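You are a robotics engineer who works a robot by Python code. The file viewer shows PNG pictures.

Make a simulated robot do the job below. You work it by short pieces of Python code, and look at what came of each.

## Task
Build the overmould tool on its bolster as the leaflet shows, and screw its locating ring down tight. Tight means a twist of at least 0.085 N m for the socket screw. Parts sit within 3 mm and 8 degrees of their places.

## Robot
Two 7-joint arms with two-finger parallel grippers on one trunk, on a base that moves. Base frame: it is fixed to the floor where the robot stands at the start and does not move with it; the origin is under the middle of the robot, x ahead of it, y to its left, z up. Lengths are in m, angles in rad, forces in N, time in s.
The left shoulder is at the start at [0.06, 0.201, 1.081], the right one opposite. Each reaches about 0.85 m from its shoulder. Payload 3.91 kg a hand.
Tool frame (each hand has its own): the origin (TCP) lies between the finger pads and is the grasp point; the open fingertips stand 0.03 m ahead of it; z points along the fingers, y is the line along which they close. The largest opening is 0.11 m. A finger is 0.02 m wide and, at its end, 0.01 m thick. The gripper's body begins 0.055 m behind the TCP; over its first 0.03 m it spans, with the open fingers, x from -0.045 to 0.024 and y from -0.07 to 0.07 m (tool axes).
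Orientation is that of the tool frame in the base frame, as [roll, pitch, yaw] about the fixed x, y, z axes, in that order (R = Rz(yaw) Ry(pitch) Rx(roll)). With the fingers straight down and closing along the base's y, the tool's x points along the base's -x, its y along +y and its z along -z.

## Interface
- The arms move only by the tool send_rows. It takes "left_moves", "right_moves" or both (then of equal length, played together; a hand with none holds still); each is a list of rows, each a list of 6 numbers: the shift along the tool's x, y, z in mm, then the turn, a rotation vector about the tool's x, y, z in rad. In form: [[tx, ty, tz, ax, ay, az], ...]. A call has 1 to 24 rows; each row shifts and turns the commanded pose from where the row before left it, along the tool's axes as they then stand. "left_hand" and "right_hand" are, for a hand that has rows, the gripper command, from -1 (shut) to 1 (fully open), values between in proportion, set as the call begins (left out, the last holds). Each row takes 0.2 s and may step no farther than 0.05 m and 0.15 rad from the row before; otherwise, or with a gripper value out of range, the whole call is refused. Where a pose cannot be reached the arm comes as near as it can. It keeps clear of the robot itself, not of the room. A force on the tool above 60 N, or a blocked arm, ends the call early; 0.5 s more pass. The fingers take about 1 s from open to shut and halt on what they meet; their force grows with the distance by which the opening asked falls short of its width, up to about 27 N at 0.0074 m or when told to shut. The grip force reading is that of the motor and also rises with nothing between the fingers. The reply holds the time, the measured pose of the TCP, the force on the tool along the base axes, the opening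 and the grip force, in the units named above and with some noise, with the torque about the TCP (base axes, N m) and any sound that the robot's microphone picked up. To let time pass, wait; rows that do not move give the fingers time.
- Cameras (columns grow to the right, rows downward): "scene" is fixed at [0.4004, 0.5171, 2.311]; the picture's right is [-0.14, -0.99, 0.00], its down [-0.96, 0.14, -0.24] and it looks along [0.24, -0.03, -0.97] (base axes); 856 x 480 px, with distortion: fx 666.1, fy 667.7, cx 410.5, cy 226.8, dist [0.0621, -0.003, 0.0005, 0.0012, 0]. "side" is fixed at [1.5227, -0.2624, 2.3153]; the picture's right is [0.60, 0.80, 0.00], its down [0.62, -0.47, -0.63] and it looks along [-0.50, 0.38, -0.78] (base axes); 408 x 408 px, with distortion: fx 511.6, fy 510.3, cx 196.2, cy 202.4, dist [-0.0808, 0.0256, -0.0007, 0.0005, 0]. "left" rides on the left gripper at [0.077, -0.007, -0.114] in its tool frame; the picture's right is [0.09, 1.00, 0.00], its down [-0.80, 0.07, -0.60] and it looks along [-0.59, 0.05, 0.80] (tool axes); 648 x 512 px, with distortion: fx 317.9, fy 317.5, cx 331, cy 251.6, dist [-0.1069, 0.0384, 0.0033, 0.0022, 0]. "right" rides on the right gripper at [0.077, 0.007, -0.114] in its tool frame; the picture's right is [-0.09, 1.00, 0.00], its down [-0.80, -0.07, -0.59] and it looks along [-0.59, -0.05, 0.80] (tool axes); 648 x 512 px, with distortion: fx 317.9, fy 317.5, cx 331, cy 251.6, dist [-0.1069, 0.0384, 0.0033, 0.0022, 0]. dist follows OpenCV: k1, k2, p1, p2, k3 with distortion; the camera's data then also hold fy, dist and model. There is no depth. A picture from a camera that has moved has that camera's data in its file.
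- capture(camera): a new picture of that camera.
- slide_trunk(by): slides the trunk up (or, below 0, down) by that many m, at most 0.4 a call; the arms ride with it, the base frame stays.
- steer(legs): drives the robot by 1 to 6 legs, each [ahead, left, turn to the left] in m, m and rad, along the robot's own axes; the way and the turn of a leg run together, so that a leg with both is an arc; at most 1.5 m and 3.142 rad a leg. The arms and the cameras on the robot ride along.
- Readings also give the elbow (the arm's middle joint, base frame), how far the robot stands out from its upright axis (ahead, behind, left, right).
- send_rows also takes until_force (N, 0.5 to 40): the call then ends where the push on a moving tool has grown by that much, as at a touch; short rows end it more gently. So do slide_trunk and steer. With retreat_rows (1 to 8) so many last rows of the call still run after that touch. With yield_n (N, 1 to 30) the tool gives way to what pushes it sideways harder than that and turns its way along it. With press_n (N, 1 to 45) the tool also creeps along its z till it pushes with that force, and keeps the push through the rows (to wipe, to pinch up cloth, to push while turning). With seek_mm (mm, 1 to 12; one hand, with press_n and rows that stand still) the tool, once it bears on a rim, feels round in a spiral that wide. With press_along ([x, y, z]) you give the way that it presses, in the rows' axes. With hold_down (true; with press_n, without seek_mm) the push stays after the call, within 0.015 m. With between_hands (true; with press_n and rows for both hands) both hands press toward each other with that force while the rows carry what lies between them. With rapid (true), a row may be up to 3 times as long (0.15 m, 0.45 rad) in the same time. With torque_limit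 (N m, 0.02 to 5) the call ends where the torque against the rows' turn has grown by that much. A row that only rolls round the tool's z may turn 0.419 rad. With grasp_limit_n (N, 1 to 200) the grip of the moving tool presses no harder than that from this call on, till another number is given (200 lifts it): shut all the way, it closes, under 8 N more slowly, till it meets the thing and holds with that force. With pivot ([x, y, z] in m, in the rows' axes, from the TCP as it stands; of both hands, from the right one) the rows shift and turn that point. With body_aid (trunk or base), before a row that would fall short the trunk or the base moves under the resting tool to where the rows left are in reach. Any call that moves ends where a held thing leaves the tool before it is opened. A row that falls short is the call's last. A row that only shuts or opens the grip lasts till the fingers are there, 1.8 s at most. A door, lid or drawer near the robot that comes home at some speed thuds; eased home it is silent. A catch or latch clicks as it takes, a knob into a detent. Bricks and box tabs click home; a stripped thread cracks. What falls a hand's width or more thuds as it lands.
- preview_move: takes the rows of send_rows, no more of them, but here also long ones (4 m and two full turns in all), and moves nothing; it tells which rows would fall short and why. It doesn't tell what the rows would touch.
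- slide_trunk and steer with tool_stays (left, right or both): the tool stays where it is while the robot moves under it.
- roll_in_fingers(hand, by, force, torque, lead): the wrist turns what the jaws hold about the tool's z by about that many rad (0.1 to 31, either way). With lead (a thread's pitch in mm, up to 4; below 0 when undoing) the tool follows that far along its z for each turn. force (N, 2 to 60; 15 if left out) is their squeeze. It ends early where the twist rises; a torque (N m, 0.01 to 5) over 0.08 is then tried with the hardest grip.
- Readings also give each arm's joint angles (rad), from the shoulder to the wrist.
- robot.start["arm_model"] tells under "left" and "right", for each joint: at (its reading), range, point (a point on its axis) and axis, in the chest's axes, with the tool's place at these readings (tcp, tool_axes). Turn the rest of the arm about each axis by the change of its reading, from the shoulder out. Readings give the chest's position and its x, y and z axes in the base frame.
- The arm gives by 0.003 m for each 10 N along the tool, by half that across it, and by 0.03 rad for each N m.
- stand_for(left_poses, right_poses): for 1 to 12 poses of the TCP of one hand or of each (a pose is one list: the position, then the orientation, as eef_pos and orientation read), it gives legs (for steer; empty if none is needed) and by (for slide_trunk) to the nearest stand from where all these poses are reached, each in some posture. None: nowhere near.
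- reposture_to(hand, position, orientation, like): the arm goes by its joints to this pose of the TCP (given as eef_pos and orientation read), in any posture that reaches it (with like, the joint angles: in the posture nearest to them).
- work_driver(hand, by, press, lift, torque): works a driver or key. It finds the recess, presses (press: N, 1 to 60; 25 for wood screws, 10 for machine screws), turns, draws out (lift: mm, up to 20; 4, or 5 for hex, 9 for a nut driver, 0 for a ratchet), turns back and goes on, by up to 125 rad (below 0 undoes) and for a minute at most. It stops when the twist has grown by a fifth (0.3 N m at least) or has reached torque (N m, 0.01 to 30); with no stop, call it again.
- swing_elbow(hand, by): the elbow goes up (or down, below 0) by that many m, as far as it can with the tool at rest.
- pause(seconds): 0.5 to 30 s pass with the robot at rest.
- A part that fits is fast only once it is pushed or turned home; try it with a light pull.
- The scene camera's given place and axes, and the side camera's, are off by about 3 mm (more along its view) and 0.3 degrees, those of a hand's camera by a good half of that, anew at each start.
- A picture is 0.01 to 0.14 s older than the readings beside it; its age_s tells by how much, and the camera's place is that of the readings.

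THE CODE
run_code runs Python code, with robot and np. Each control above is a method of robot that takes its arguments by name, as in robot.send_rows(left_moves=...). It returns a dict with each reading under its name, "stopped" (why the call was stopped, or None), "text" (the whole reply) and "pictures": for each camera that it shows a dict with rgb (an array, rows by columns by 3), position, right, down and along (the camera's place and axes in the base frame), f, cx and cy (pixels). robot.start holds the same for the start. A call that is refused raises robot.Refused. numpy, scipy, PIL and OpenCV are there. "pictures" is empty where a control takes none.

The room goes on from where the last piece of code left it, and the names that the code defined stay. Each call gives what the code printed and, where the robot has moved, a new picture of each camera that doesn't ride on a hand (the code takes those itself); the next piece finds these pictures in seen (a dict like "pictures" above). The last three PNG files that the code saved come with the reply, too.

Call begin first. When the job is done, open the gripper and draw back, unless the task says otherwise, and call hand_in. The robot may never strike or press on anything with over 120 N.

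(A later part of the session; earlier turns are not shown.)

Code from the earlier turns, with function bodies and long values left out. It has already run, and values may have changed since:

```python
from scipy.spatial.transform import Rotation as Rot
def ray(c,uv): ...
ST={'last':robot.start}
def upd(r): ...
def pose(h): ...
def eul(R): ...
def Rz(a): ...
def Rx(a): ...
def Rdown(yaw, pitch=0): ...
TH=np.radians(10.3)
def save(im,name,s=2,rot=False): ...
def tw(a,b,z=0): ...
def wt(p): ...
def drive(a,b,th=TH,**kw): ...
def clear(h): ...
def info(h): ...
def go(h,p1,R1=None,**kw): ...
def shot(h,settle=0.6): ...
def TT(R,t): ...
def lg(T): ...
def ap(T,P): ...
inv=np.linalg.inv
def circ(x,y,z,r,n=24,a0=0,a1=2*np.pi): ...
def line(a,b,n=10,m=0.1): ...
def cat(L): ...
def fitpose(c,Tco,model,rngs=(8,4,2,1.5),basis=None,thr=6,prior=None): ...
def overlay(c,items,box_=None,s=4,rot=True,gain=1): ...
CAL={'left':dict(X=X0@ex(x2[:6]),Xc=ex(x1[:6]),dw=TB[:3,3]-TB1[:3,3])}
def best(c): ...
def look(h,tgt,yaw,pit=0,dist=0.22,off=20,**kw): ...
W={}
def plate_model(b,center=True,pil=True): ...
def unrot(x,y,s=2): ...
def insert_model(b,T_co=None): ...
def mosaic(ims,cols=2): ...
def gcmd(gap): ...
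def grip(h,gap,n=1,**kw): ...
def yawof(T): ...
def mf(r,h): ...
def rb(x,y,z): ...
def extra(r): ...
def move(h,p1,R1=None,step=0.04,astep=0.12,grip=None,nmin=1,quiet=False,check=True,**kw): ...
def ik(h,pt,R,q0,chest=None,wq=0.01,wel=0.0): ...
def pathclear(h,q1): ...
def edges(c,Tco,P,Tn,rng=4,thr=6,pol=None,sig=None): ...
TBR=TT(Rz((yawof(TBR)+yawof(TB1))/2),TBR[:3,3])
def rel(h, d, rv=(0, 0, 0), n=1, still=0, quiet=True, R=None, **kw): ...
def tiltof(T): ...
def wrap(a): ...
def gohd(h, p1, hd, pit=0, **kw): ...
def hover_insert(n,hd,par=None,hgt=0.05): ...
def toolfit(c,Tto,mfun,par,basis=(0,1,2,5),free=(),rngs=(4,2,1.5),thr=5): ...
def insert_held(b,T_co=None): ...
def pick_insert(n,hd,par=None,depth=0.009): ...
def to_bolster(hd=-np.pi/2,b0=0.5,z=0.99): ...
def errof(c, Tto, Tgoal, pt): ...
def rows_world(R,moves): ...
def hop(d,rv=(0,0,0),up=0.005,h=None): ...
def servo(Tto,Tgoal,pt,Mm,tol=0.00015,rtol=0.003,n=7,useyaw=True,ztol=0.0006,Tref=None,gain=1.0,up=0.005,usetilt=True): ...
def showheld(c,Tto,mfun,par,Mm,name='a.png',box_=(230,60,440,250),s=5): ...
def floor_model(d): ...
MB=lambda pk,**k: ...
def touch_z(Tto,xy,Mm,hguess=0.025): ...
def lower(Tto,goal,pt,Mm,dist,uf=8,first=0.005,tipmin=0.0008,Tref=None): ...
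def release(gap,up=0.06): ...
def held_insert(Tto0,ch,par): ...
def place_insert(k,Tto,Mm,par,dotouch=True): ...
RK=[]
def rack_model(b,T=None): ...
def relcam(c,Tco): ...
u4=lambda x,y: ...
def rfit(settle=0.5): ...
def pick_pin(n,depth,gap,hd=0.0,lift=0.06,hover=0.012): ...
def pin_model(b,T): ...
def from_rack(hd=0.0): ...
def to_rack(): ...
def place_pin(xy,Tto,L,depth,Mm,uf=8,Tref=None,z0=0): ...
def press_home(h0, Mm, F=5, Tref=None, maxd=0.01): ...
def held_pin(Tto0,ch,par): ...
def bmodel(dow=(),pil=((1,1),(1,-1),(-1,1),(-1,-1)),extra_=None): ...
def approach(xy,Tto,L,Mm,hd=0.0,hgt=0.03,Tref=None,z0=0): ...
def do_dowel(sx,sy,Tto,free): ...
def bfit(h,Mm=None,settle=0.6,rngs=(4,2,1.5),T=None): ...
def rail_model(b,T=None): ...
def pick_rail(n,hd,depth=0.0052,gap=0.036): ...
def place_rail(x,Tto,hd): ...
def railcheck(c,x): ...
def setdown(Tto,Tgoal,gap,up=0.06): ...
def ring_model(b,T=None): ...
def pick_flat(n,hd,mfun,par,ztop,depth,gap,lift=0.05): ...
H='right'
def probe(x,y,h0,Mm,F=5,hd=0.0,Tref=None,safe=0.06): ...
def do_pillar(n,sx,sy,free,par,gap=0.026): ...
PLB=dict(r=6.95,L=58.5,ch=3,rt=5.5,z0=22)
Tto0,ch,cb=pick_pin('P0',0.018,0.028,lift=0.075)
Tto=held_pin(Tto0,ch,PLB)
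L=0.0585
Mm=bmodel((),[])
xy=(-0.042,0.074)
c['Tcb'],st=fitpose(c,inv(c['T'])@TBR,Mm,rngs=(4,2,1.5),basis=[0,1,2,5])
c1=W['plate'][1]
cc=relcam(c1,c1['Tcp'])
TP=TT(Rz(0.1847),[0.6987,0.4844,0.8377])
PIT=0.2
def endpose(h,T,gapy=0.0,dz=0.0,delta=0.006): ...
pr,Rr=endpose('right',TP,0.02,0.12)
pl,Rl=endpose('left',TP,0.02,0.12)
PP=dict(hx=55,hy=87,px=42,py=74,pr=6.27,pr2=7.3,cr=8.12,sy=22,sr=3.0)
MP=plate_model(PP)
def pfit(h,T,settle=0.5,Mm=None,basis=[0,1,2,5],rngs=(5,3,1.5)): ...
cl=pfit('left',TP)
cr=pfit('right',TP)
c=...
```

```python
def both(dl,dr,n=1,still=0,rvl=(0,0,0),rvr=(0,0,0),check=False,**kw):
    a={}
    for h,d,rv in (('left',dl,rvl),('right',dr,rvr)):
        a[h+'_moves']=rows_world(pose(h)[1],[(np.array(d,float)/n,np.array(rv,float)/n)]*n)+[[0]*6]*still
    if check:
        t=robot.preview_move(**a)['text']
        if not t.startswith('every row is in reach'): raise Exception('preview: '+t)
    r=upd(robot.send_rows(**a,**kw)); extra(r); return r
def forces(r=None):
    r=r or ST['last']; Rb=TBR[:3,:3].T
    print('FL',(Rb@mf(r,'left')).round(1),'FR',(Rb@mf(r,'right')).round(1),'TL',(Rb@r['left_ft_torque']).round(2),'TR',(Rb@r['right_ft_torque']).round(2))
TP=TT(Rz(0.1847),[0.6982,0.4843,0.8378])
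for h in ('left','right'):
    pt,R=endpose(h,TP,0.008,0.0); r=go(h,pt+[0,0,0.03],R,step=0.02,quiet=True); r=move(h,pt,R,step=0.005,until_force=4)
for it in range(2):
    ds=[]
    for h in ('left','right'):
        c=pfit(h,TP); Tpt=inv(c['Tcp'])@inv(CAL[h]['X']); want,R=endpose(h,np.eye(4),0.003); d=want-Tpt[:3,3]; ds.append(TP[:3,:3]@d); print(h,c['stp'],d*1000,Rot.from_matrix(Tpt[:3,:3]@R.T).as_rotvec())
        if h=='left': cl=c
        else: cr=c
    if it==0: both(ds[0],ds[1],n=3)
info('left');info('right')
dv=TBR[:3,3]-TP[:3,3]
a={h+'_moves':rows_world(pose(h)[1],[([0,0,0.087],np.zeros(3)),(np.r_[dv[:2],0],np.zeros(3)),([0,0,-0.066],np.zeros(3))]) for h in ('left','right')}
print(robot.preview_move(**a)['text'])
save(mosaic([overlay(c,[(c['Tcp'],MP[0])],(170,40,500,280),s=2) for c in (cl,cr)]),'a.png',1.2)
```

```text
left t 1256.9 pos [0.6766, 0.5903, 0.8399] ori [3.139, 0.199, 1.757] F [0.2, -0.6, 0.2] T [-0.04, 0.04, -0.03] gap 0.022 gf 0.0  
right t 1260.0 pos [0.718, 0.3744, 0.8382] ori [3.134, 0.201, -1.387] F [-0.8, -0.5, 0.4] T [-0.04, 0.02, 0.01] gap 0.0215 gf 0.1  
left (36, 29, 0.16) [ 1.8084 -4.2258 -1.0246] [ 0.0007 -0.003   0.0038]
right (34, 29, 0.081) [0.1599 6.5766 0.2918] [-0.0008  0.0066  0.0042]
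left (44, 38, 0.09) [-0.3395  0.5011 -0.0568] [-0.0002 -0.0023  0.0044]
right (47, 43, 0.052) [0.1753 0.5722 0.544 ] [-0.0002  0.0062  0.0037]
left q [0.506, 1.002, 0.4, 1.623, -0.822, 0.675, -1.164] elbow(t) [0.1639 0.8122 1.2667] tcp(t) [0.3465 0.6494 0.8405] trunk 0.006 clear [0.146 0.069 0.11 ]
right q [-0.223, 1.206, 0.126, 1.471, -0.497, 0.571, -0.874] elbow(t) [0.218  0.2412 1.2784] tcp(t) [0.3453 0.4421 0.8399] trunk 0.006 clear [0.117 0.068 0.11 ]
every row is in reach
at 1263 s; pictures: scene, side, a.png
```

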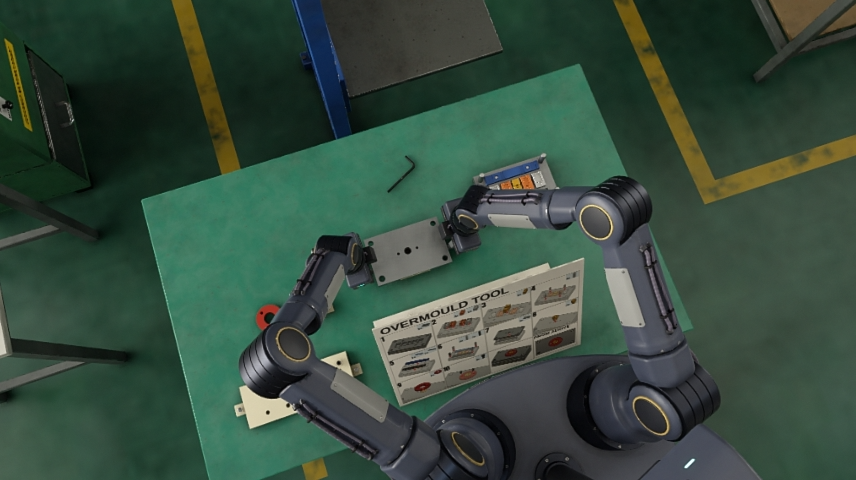

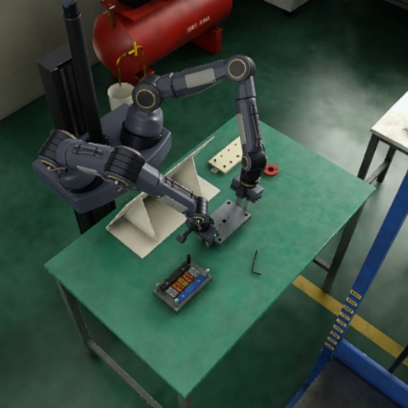

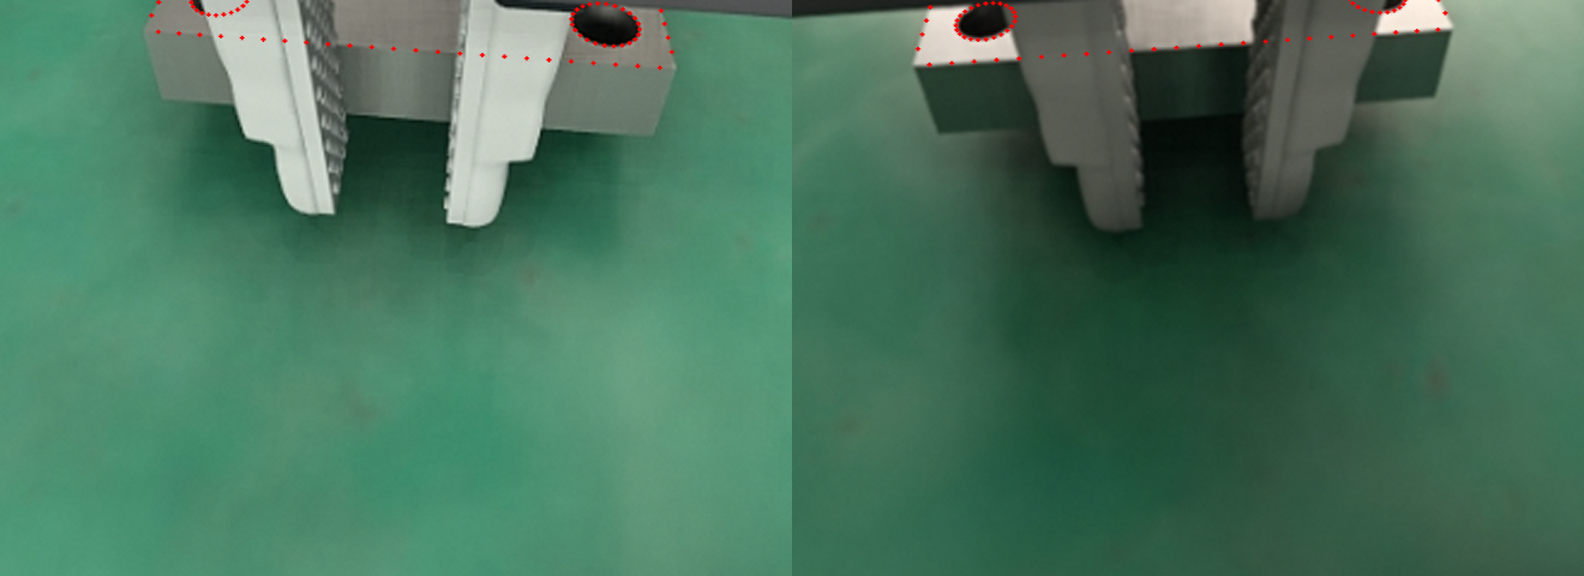

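```python
def end_model(s,hx=0.055,hy=0.087,th=0.020,holes=True):
    L=[line((-hx,s*hy,0),(hx,s*hy,0),40,0.02),line((-hx,s*hy,-th),(hx,s*hy,-th),40,0.02)]; pol=[np.zeros(80)]
    for sx in (-1,1):
        L+=[line((sx*hx,s*hy,0),(sx*hx,s*hy,-th),10,0.1),line((sx*hx,s*hy,0),(sx*hx,s*(hy-0.02),0),8,0.1)]; pol.append(np.zeros(18))
        if holes: L.append(circ(sx*0.042,s*0.074,0,0.0073 if (sx<0 and s>0) else 0.00627,24)); pol.append(np.ones(24))
    P,Tn=cat(L); pol=np.concatenate(pol)
    k=~((np.abs(P[:,0])>0.009)&(np.abs(P[:,0])<0.034))
    return P[k],Tn[k],pol[k]
ME={'left':end_model(1),'right':end_model(-1)}; SG={'left':1,'right':-1}
ey=TP[:3,1]
r=both(-ey*0.002,ey*0.002,n=4,still=3); forces()
r=both([0,0,0],[0,0,0],n=1,still=11,press_n=22,between_hands=True); print(r['text'][-900:]); forces()
r=upd(robot.pause(seconds=1)); forces()
def plate_state(T,show=False):
    out={}
    for h in ('left','right'):
        c=pfit(h,T,0.4 if h=='left' else 0,ME[h],basis=[0,1,2,4,5]); Tw=c['T']@c['Tcp']; Tpt=inv(c['Tcp'])@inv(CAL[h]['X'])
        print(h,c['stp'],'end',ap(Tw,[0,SG[h]*0.087,0]).round(4),'contact',(ap(Tpt,[-0.010,0,0.024])*1000).round(2),'rot',lg(inv(T)@Tw)[3:].round(4)); out[h]=c
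    if show: save(mosaic([overlay(out[h],[(out[h]['Tcp'],ME[h][0])],(170,40,500,290),s=2) for h in ('left','right')]),'a.png',1.2)
    return out
o=plate_state(TP)
r=both([0,0,0.004],[0,0,0.004],n=8,still=4,press_n=22,between_hands=True); forces()
r=upd(robot.pause(seconds=1)); forces()
o=plate_state(TT(TP[:3,:3],TP[:3,3]+[0,0,0.002]),True)
```

```text
FL [0.1 0.1 0. ] FR [-0.2 -0.1 -0.4] TL [-0.05  0.01  0.04] TR [-0.01  0.05  0.02]
5, -0.09]
left_finger_gap: 0.0223
left_grasp_force: 0.1
left_joint angles: [0.482, 1.002, 0.386, 1.62, -0.831, 0.684, -1.145]
left_elbow: [0.4696, 0.7079, 1.2661]
right_eef_pos: [0.7176, 0.3854, 0.8397]
right_orientation: [3.132, 0.173, -1.389]
right_force: [4.2, -22.8, 3.4]
right_mean force: [2.86, -20.56, 3.86]
right_ft_torque: [-0.44, -0.07, 0.11]
right_finger_gap: 0.0218
right_grasp_force: 0.4
right_joint angles: [-0.25, 1.218, 0.115, 1.443, -0.499, 0.6, -0.855]
right_elbow: [0.6254, 0.1668, 1.2767]
left joints allow a turn about the tool's z of: [2.094, -5.585]
right joints allow a turn about the tool's z of: [4.887, -2.443]
trunk travel left (down, up): [-0.584, 0.006]
robot x, y, heading: [0.2308, 0.2717, 0.178]
stands out: [0.557, 0.287, 0.467, 0.288]
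chest position: [0.2338, 0.2724, 1.1411]
chest axes: [[0.9849, 0.1733, -0.0021], [-0.1733, 0.9849, -0.0006], [0.002, 0.0009, 1.0]]
FL [-1.  18.3  1. ] FR [ -0.9 -20.7   3.9] TL [ 0.44 -0.03 -0.09] TR [-0.45  0.01  0.11]
FL [-1.4 20.6  1.2] FR [ -0.7 -23.1   4. ] TL [ 0.44 -0.02 -0.1 ] TR [-0.46  0.05  0.05]
Traceback (most recent call last):
  File "code83", line 22, in <module>
    o=plate_state(TP)
  File "code83", line 18, in plate_state
    c=pfit(h,T,0.4 if h=='left' else 0,ME[h],basis=[0,1,2,4,5]); Tw=c['T']@c['Tcp']; Tpt=inv(c['Tcp'])@inv(CAL[h]['X'])
  File "code81", line 13, in pfit
    c=best(shot(h,settle)); c['Tcp'],c['stp']=fitpose(c,inv(c['T'])@T,Mm or MP,rngs=rngs,basis=basis); return c
           ~~~~^^^^^^^^^^
  File "code17", line 3, in shot
    if settle: upd(robot.pause(seconds=settle))
                   ~~~~~~~~~~~^^^^^^^^^^^^^^^^
Refused: 0.4 is not a number from 0.5 to 30
at 1268 s; pictures: scene, side
```

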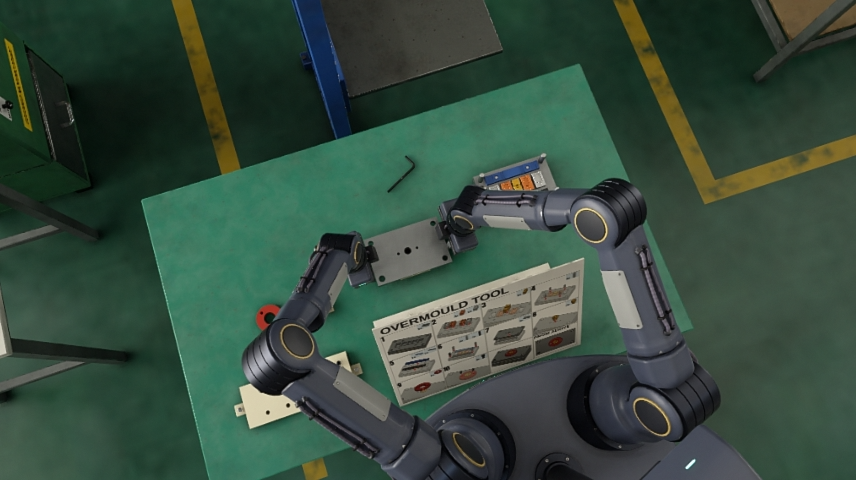

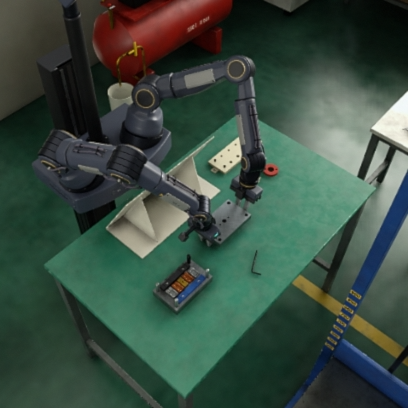

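```python
def plate_state(T,show=False):
    out={}
    for h in ('left','right'):
        c=pfit(h,T,0.5 if h=='left' else 0,ME[h],basis=[0,1,2,4,5]); Tw=c['T']@c['Tcp']; Tpt=inv(c['Tcp'])@inv(CAL[h]['X'])
        print(h,c['stp'],'end',ap(Tw,[0,SG[h]*0.087,0]).round(4),'contact',(ap(Tpt,[-0.010,0,0.024])*1000).round(2),'rot',lg(inv(T)@Tw)[3:].round(4)); out[h]=c
    if show: save(mosaic([overlay(out[h],[(out[h]['Tcp'],ME[h][0])],(170,40,500,290),s=2) for h in ('left','right')]),'a.png',1.2)
    return out
o=plate_state(TP)
r=both([0,0,0.005],[0,0,0.005],n=8,still=4,press_n=22,between_hands=True); forces()
r=upd(robot.pause(seconds=1)); forces()
o=plate_state(TT(TP[:3,:3],TP[:3,3]+[0,0,0.002]),True)
```

```text
left (84, 80, 0.065) end [0.6823 0.5705 0.8379] contact [  0.72  87.22 -19.63] rot [ 0.     -0.0032  0.0029]
right (104, 102, 0.055) end [0.714  0.3991 0.8386] contact [  0.81 -86.99 -20.66] rot [ 0.     -0.0005 -0.0017]
FL [ 1.4 21.2 -9.5] FR [  0.6 -22.3  -5.8] TL [ 0.6  -0.09 -0.09] TR [-0.55  0.05  0.09]
FL [ 1.6 21.4 -9.3] FR [  1.  -22.2  -5.5] TL [ 0.63 -0.09 -0.06] TR [-0.54 -0.    0.08]
left (86, 84, 0.064) end [0.6823 0.5704 0.8375] contact [  0.72  87.21 -19.62] rot [-0.     -0.0025  0.0035]
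right (106, 103, 0.053) end [0.7137 0.3992 0.8384] contact [  0.8  -86.98 -20.69] rot [-0.      0.0005  0.001 ]
at 1273 s; pictures: scene, side, a.png
```

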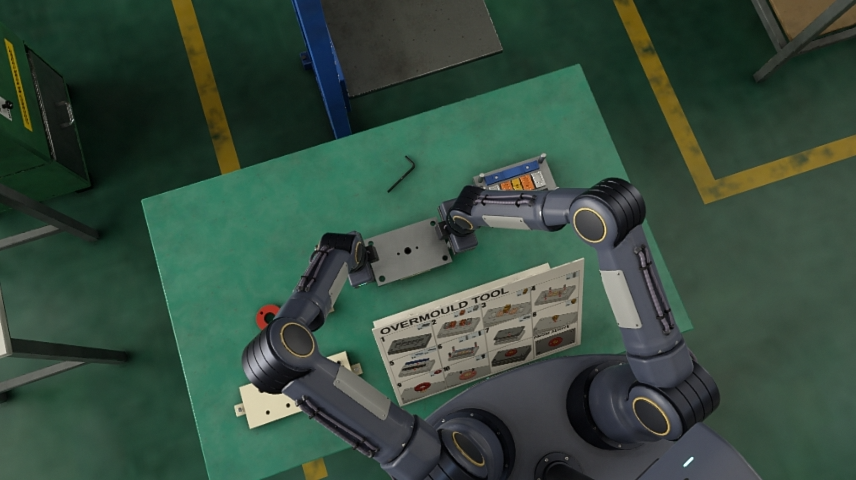

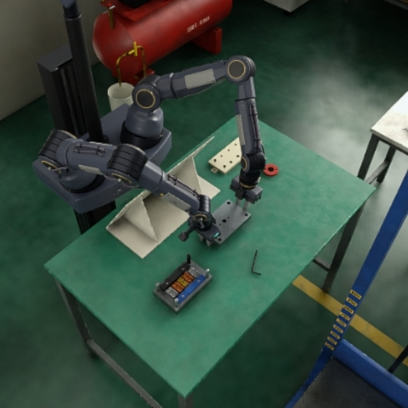

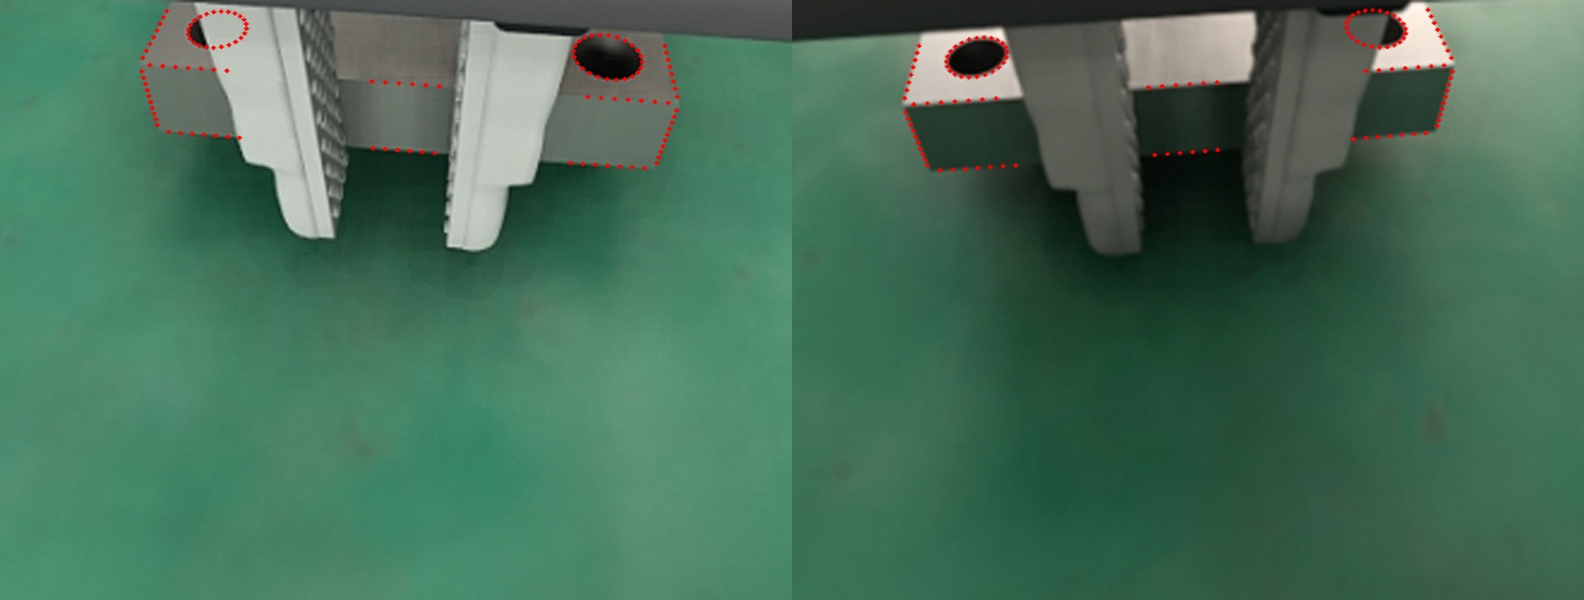

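```python
SQ=36
r=both([0,0,0],[0,0,0],n=1,still=9,press_n=SQ,between_hands=True); forces()
r=both([0,0,0.005],[0,0,0.0065],n=10,still=4,press_n=SQ,between_hands=True); forces()
r=upd(robot.pause(seconds=1)); forces()
o=plate_state(TT(TP[:3,:3],TP[:3,3]+[0,0,0.002]),True)
```

```text
FL [ 1.2 33.4 -8.7] FR [ -1.  -35.4  -1.9] TL [ 0.94 -0.09 -0.1 ] TR [-0.84 -0.1   0.15]
FL [ -0.   36.  -13.6] FR [  0.2 -35.9 -14.4] TL [ 1.01 -0.04 -0.25] TR [-1.   -0.04  0.16]
FL [ -0.8  36.3 -13.1] FR [  0.3 -36.3 -14.7] TL [ 0.97  0.   -0.25] TR [-0.98 -0.01  0.13]
left (88, 87, 0.124) end [0.6814 0.5698 0.8406] contact [  0.72  87.33 -19.45] rot [0.     0.0025 0.0036]
right (106, 101, 0.118) end [0.7139 0.3992 0.8393] contact [  0.79 -86.69 -20.76] rot [0.     0.0069 0.0006]
at 1280 s; pictures: scene, side, a.png
```

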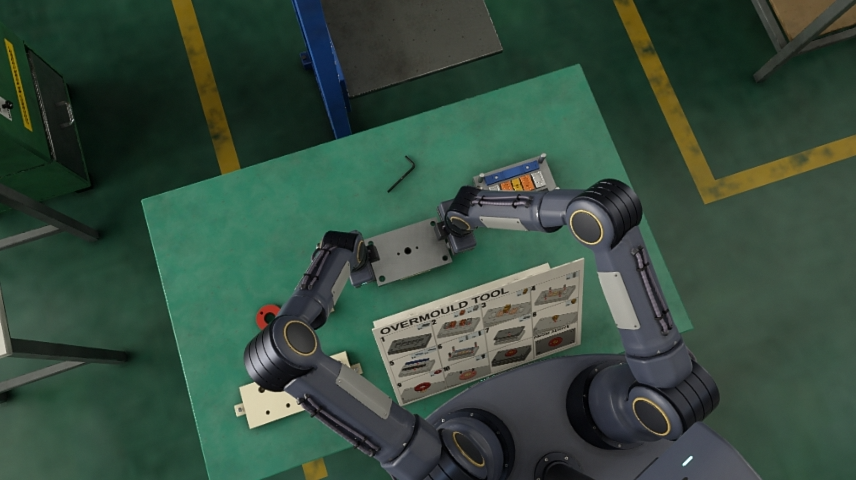

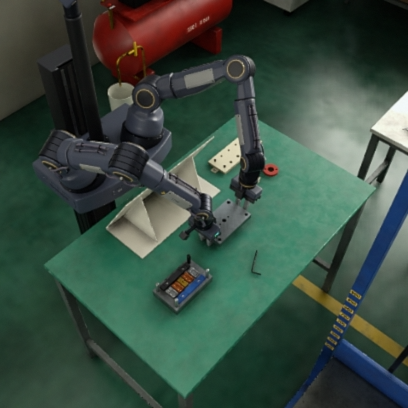

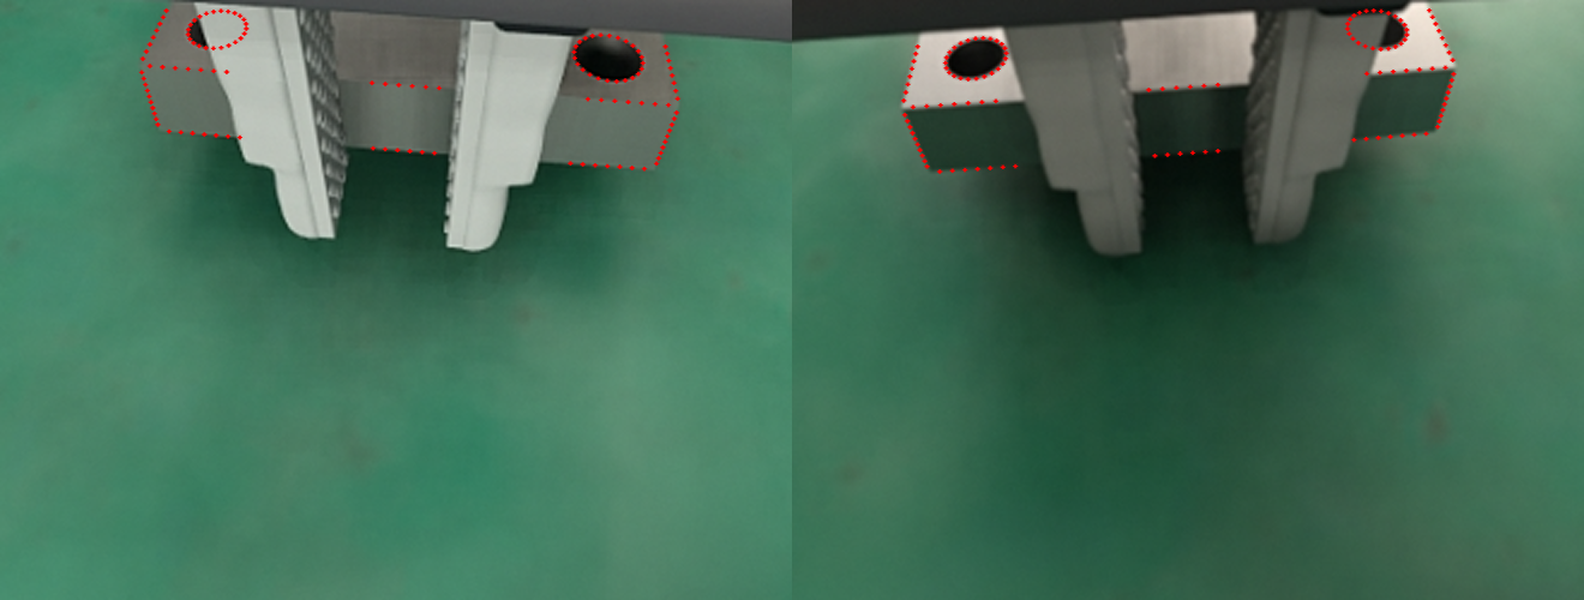

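```python
r=both([0,0,0.0005],[0,0,0.0015],n=3,still=3,press_n=SQ,between_hands=True)
r=upd(robot.pause(seconds=8)); forces(); T2=TT(TP[:3,:3],TP[:3,3]+[0,0,0.002])
o=plate_state(T2)
r=both([0,0,0],[0,0,0],n=1,still=11,press_n=27,between_hands=True); r=upd(robot.pause(seconds=4)); forces()
o=plate_state(T2)
r=both([0,0,0],[0,0,0],n=1,still=11,press_n=SQ,between_hands=True); r=upd(robot.pause(seconds=1)); forces()
o=plate_state(T2)
```

```text
FL [ -0.3  35.9 -13.5] FR [  0.3 -35.9 -14.4] TL [ 0.99 -0.04 -0.2 ] TR [-0.99 -0.01  0.16]
left (85, 83, 0.087) end [0.6812 0.5701 0.8411] contact [  0.69  87.23 -19.54] rot [0.    0.004 0.003]
right (105, 104, 0.074) end [0.7138 0.3986 0.84  ] contact [  0.79 -86.81 -20.72] rot [0.     0.0044 0.0004]
FL [ -0.1  26.8 -14. ] FR [ -0.1 -26.7 -13.8] TL [ 0.76  0.01 -0.17] TR [-0.78 -0.01  0.14]
left (83, 82, 0.05) end [0.6815 0.5703 0.8418] contact [  0.69  87.14 -19.63] rot [0.     0.0019 0.0039]
right (104, 103, 0.054) end [0.7136 0.3993 0.8421] contact [  0.81 -86.99 -20.64] rot [0.     0.0037 0.001 ]
FL [ -0.   35.6 -13.7] FR [ -0.  -35.8 -14.1] TL [ 1.01  0.04 -0.17] TR [-0.98 -0.01  0.23]
left (83, 82, 0.067) end [0.6805 0.5697 0.8409] contact [  0.69  87.17 -19.58] rot [0.     0.0039 0.0064]
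right (106, 103, 0.058) end [0.713  0.3998 0.841 ] contact [  0.8  -86.9  -20.66] rot [0.     0.0048 0.003 ]
at 1301 s; pictures: scene, side
```

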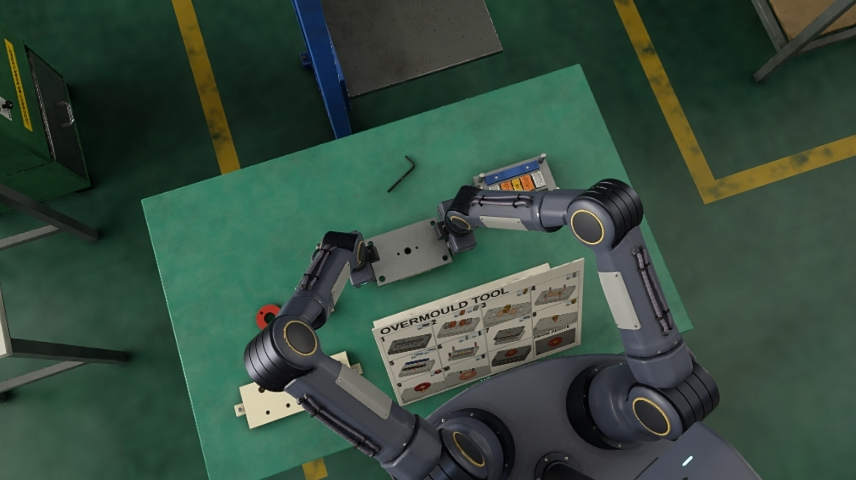

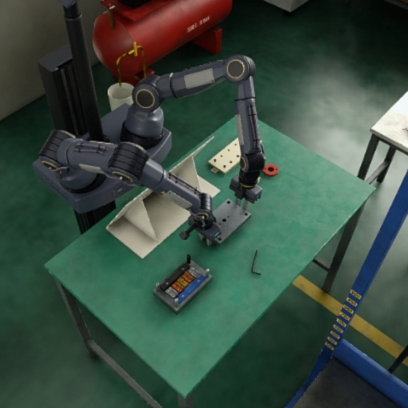

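```python
RCMD={h:endpose(h,TP)[1] for h in ('left','right')}
for h in RCMD: print(h,ST['last'][h+'_orientation'],eul(RCMD[h]))
def carry(dl,dr,n,still=2,squeeze=True):
    a={h+'_moves':rows_world(RCMD[h],[(np.array(d,float)/n,np.zeros(3))]*n)+[[0]*6]*still for h,d in (('left',dl),('right',dr))}
    kw=dict(press_n=SQ,between_hands=True) if squeeze else {}
    r=upd(robot.send_rows(**a,**kw)); extra(r); return r
CT={'left':np.array([0.0007,0.0872,-0.0196]),'right':np.array([0.0008,-0.0869,-0.0207])}
def plate_guess():
    E={h:ap(TT(pose(h)[1],pose(h)[0]),[-0.010,0,0.024]) for h in SG}
    y=E['left']-E['right']; y0=CT['left']-CT['right']
    yaw=np.arctan2(y[1],y[0])-np.arctan2(y0[1],y0[0]); rx=np.arcsin(y[2]/np.linalg.norm(y))-np.arcsin(y0[2]/np.linalg.norm(y0))
    R=Rz(yaw)@Rx(rx); return TT(R,(E['left']+E['right'])/2-R@(CT['left']+CT['right'])/2)
def ends(T): return {h:ap(T,[0,SG[h]*0.087,0]) for h in SG}
def carry_to(Tg,step=0.005,seg=0.06,verbose=True):
    while True:
        E=ends(plate_guess()); Eg=ends(Tg); d={h:Eg[h]-E[h] for h in SG}; dm=(d['left']+d['right'])/2; D=np.linalg.norm(dm)
        s=min(1,seg/max(D,1e-6)); diff=(d['left']-d['right'])/2; diff-=Tg[:3,1]*(diff@Tg[:3,1])
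        if np.linalg.norm(diff)>0.005: raise Exception('plate skewed %s'%diff)
        r=carry(dm*s+diff*0.7,dm*s-diff*0.7,int(np.clip(np.ceil(D*s/step),3,21)))
        if verbose: forces(); T=plate_guess(); print('  plate',wt(T[:3,3]),lg(inv(Tg)@T)[3:].round(4),clear('left'),clear('right'))
        fl,fr=mf(r,'left'),mf(r,'right')
        if r['stopped'] or abs(fl[2]+fr[2]+27.8)>6: raise Exception('load changed')
        if s>=1: break
carry_to(TT(TP[:3,:3],[TP[0,3],TP[1,3],0.922]),step=0.003,seg=0.03)
o=plate_state(plate_guess(),True)
```

```text
left [-3.133, 0.154, 1.763] [3.141592653589793, 0.19999999999999996, 1.7554963267948969]
right [3.128, 0.147, -1.388] [3.141592653589793, 0.19999999999999996, -1.3860963267948962]
FL [ -0.3  36.7 -13.6] FR [  0.  -37.  -13.9] TL [ 0.98 -0.01 -0.27] TR [-0.98 -0.    0.15]
  plate [0.3447 0.5473 0.8707] [-0.0052 -0.      0.0002] [0.156 0.078 0.107] [0.132 0.083 0.109]
FL [  0.3  35.8 -13.7] FR [  0.1 -36.5 -13.5] TL [ 0.98 -0.03 -0.24] TR [-0.97 -0.04  0.22]
  plate [0.3453 0.5461 0.9004] [0.0016 0.     0.0112] [0.167 0.09  0.092] [0.145 0.096 0.094]
FL [ -0.7  36.2 -13.6] FR [  0.8 -36.1 -14.3] TL [ 0.98  0.01 -0.29] TR [-1.   -0.01  0.12]
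  plate [0.3451 0.5463 0.9222] [-0.0015  0.     -0.0009] [0.175 0.101 0.082] [0.153 0.105 0.083]
left (85, 84, 0.069) end [0.6827 0.57   0.9221] contact [  0.65  87.21 -19.54] rot [-0.      0.0082 -0.0012]
right (108, 105, 0.046) end [0.7148 0.3995 0.9223] contact [  0.81 -86.88 -20.65] rot [ 0.      0.0058 -0.0006]
at 1309 s; pictures: scene, side, a.png
```

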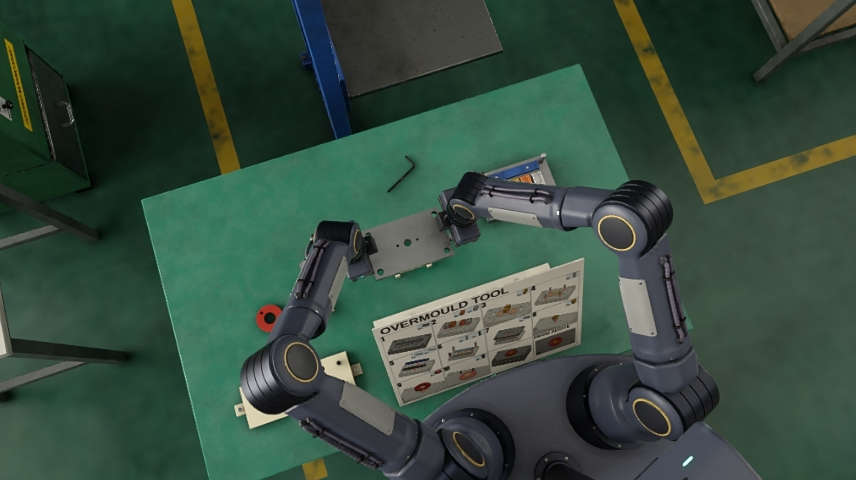

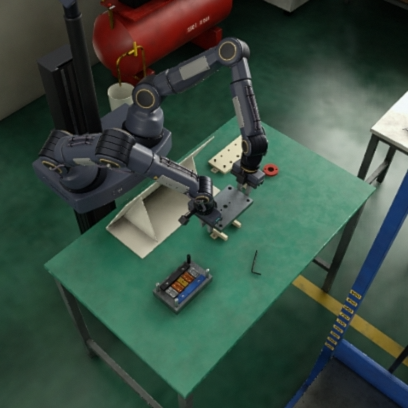

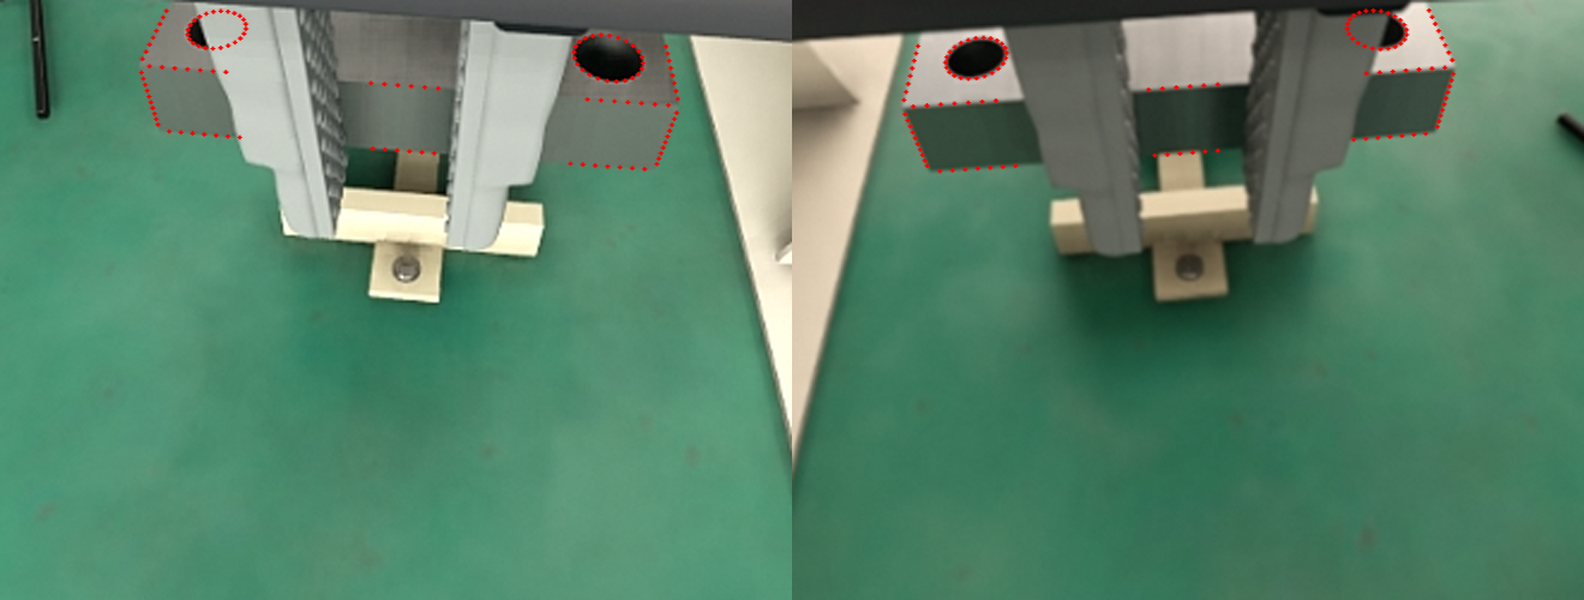

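```python
carry_to(TT(TBR[:3,:3],[TBR[0,3],TBR[1,3],0.922]),step=0.004,seg=0.05)
def bend_model(s):
    hx,hy=0.055,0.087
    L=[line((-hx,s*hy,0),(hx,s*hy,0),50,0.02)]
    for sx in (-1,1): L.append(line((sx*hx,s*hy,0),(sx*hx,s*(hy-0.04),0),20,0.03)); L.append(line((sx*hx,s*hy,0),(sx*hx,s*hy,-0.03),10,0.1))
    P,Tn=cat(L); return P,Tn,np.zeros(len(P))
MBE={h:bend_model(SG[h]) for h in SG}
def rel_state(show=True):
    T=plate_guess(); out={}; ims=[]
    for h in ('left','right'):
        c=pfit(h,T,0.5 if h=='left' else 0,ME[h],basis=[0,1,2,4,5],rngs=(4,2,1.5))
        c['Tcb'],st=fitpose(c,inv(c['T'])@TBR,MBE[h],rngs=(4,2,1.5),basis=[0,1,2,5])
        Tbp=inv(c['Tcb'])@c['Tcp']; e=ap(Tbp,[0,SG[h]*0.074,-0.020])-[0,SG[h]*0.074,0]; out[h]=e; out['r'+h]=lg(Tbp)[3:]
        Tpt=inv(c['Tcp'])@inv(CAL[h]['X'])
        print(h,c['stp'],st,'hole line off',(e*1000).round(2),'rot',lg(Tbp)[3:].round(4),'contact z',round(ap(Tpt,[-0.010,0,0.024])[2]*1000,2),'bolster world dev',(lg(inv(TBR)@c['T']@c['Tcb'])[:3]*1000).round(1))
        ims.append(overlay(c,[(c['Tcp'],ME[h][0]),(c['Tcb'],MBE[h][0])],(170,60,500,290),s=3))
    if show: save(mosaic(ims,1),'a.png',1)
    return out
o=rel_state()
```

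```text
FL [ -0.8  36.1 -13.9] FR [  0.5 -36.2 -14. ] TL [ 1.   -0.02 -0.28] TR [-0.95  0.    0.14]
  plate [0.3553 0.4975 0.9214] [-0.0053 -0.      0.0022] [0.163 0.103 0.091] [0.156 0.112 0.092]
FL [ -2.   35.6 -13.4] FR [  1.5 -35.3 -14.2] TL [ 0.99 -0.08 -0.44] TR [-0.96  0.04 -0.09]
  plate [0.367  0.4484 0.9222] [-0.001   0.     -0.0111] [0.15  0.111 0.102] [0.161 0.117 0.102]
FL [ -1.   35.9 -13.1] FR [  1.  -36.3 -14.4] TL [ 0.95 -0.13 -0.39] TR [-0.99  0.09  0.  ]
  plate [0.3782 0.3983 0.9217] [ 0.0113 -0.0001 -0.0123] [0.138 0.119 0.11 ] [0.166 0.121 0.112]
FL [ -1.   35.9 -13.5] FR [  1.2 -36.  -14.4] TL [ 1.   -0.06 -0.32] TR [-1.    0.03  0.1 ]
  plate [0.3904 0.3488 0.9225] [-0.0014  0.     -0.0105] [0.128 0.125 0.121] [0.171 0.134 0.122]
FL [ -1.1  35.7 -13.9] FR [  1.3 -35.9 -14. ] TL [ 0.97 -0.08 -0.31] TR [-1.    0.06  0.11]
  plate [0.4003 0.3005 0.9216] [-0.0027  0.     -0.0057] [0.117 0.126 0.131] [0.175 0.153 0.139]
FL [ -1.3  36.  -14.4] FR [  1.2 -36.1 -13.6] TL [ 0.99 -0.09 -0.33] TR [-1.    0.04  0.08]
  plate [0.4096 0.2601 0.9217] [-0.0096  0.0001 -0.0124] [0.106 0.123 0.14 ] [0.176 0.171 0.162]
left (91, 84, 0.044) (90, 81, 0.098) hole line off [-0.19 -1.02 70.91] rot [-0.0095  0.0066 -0.0058] contact z -19.53 bolster world dev [ 1.1  0.3 -0.1]
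right (109, 102, 0.058) (80, 70, 0.084) hole line off [-1.05 -0.83 72.52] rot [-0.0095  0.0076 -0.0059] contact z -20.53 bolster world dev [ 0.2 -0.9 -0.5]
at 1329 s; pictures: scene, side, a.png
```

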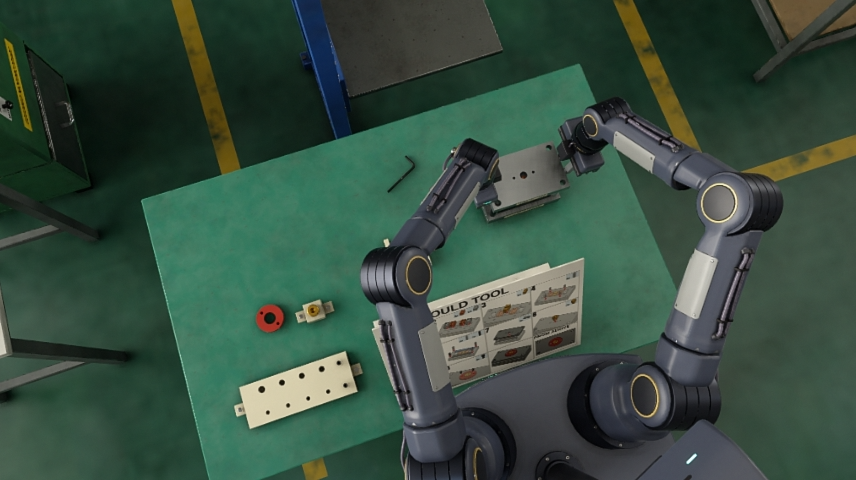

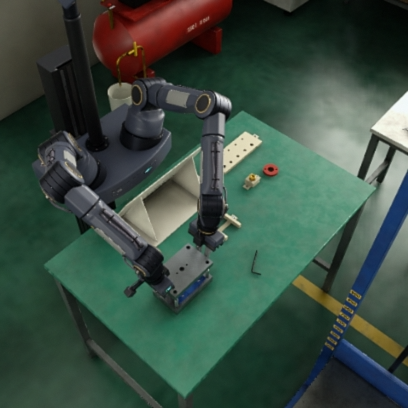

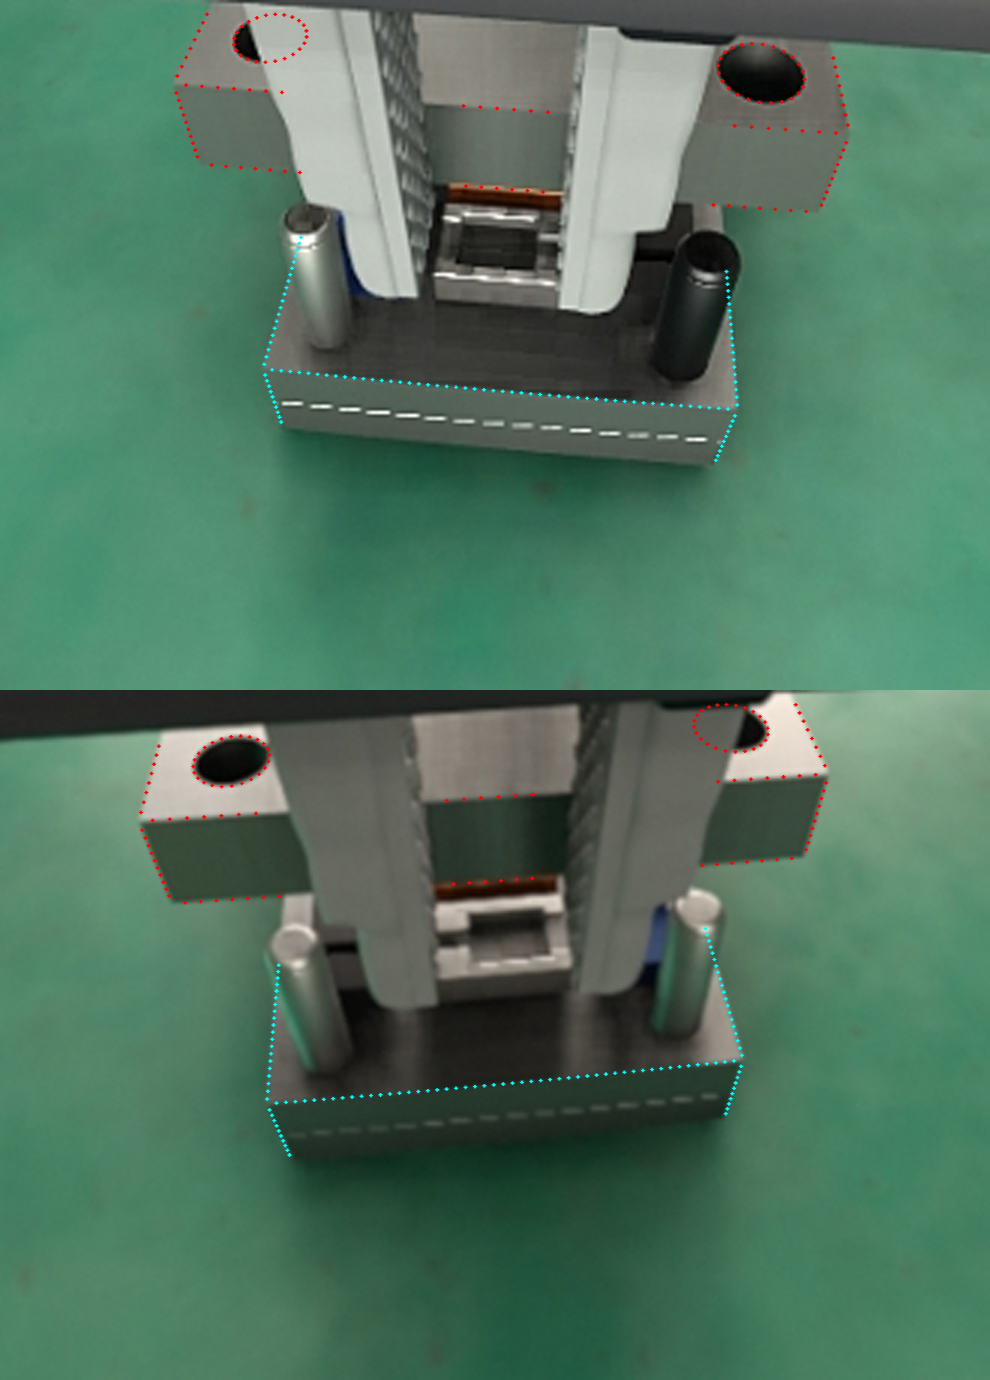

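```python
import inspect
o=rel_state(); forces(); print(SG, RCMD['left'].round(3), RCMD['right'].round(3))
```

```text
left (94, 87, 0.054) (86, 78, 0.095) hole line off [-0.18 -1.   70.94] rot [-0.0095  0.0067 -0.0059] contact z -19.55 bolster world dev [ 1.1  0.3 -0.1]
right (109, 102, 0.056) (82, 78, 0.095) hole line off [-1.01 -0.77 72.37] rot [-0.0095  0.0079 -0.0058] contact z -20.54 bolster world dev [ 0.2 -0.9 -0.3]
FL [ -1.1  36.  -14.1] FR [  0.8 -36.4 -13.2] TL [ 1.   -0.05 -0.33] TR [-1.    0.03  0.1 ]
{'left': 1, 'right': -1} [[-0.18   0.983  0.036]
 [ 0.963  0.184 -0.195]
 [-0.199  0.    -0.98 ]] [[ 0.18  -0.983 -0.036]
 [-0.963 -0.184  0.195]
 [-0.199  0.    -0.98 ]]
at 1329 s; pictures: scene, side, a.png
```

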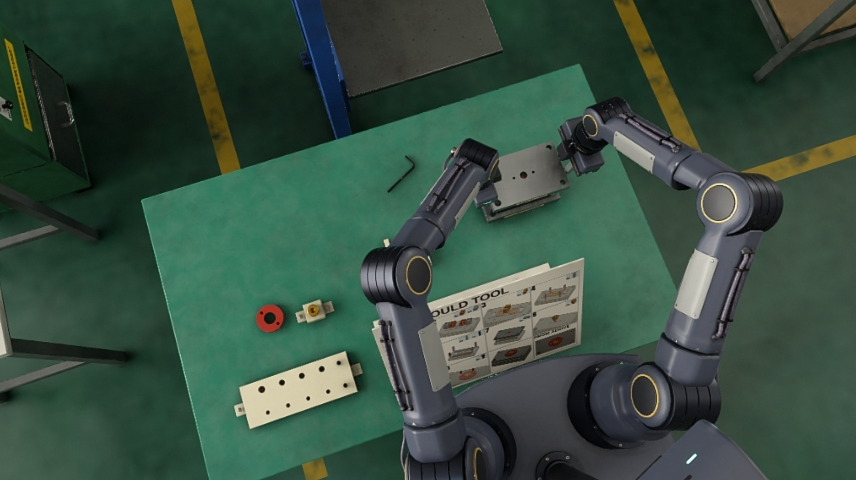

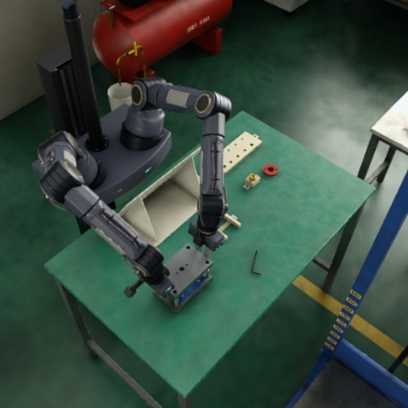

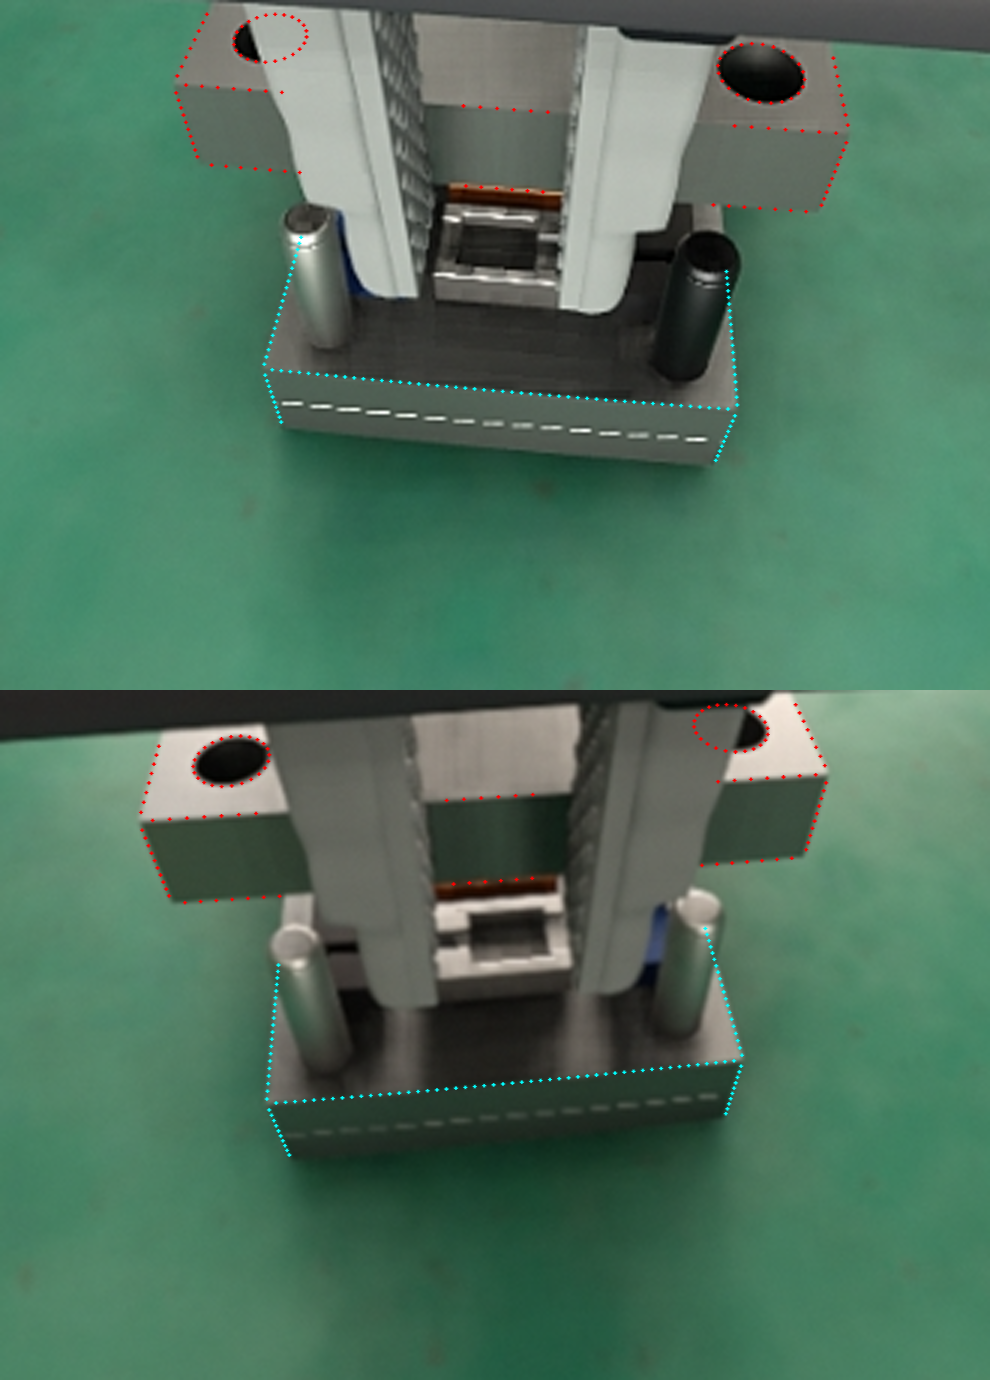

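```python
RB=TBR[:3,:3]
def carry2(dl,dr,n,rv=(0,0,0),still=2,**kw):
    # dl,dr in mm bolster frame; rv common rotation in bolster frame
    rvw=RB@np.array(rv,float)
    a={h+'_moves':rows_world(RCMD[h],[(RB@np.array(d,float)/1000/n,rvw/n)]*n)+[[0]*6]*still for h,d in (('left',dl),('right',dr))}
    r=upd(robot.send_rows(**a,press_n=SQ,between_hands=True,**kw)); extra(r)
    for h in RCMD: RCMD[h]=Rot.from_rotvec(rvw).as_matrix()@RCMD[h]
    forces(); return r
r=carry2((0.1,0.9,-19.0),(1.0,0.9,-20.6),8,rv=(0,-0.006,0))
o=rel_state()
```

```text
FL [ -0.6  35.5 -13.8] FR [  0.7 -35.5 -14.2] TL [ 1.   -0.18 -0.22] TR [-0.95  0.18 -0.05]
left (82, 81, 0.081) (89, 79, 0.091) hole line off [ 0.26 -0.21 52.13] rot [-0.0056  0.0016 -0.0026] contact z -19.42 bolster world dev [ 0.5 -0.1 -0.4]
right (109, 107, 0.079) (76, 68, 0.08) hole line off [-0.31 -0.02 51.5 ] rot [-0.0056  0.0056 -0.0028] contact z -20.53 bolster world dev [1.1 0.3 0.7]
at 1332 s; pictures: scene, side, a.png
```

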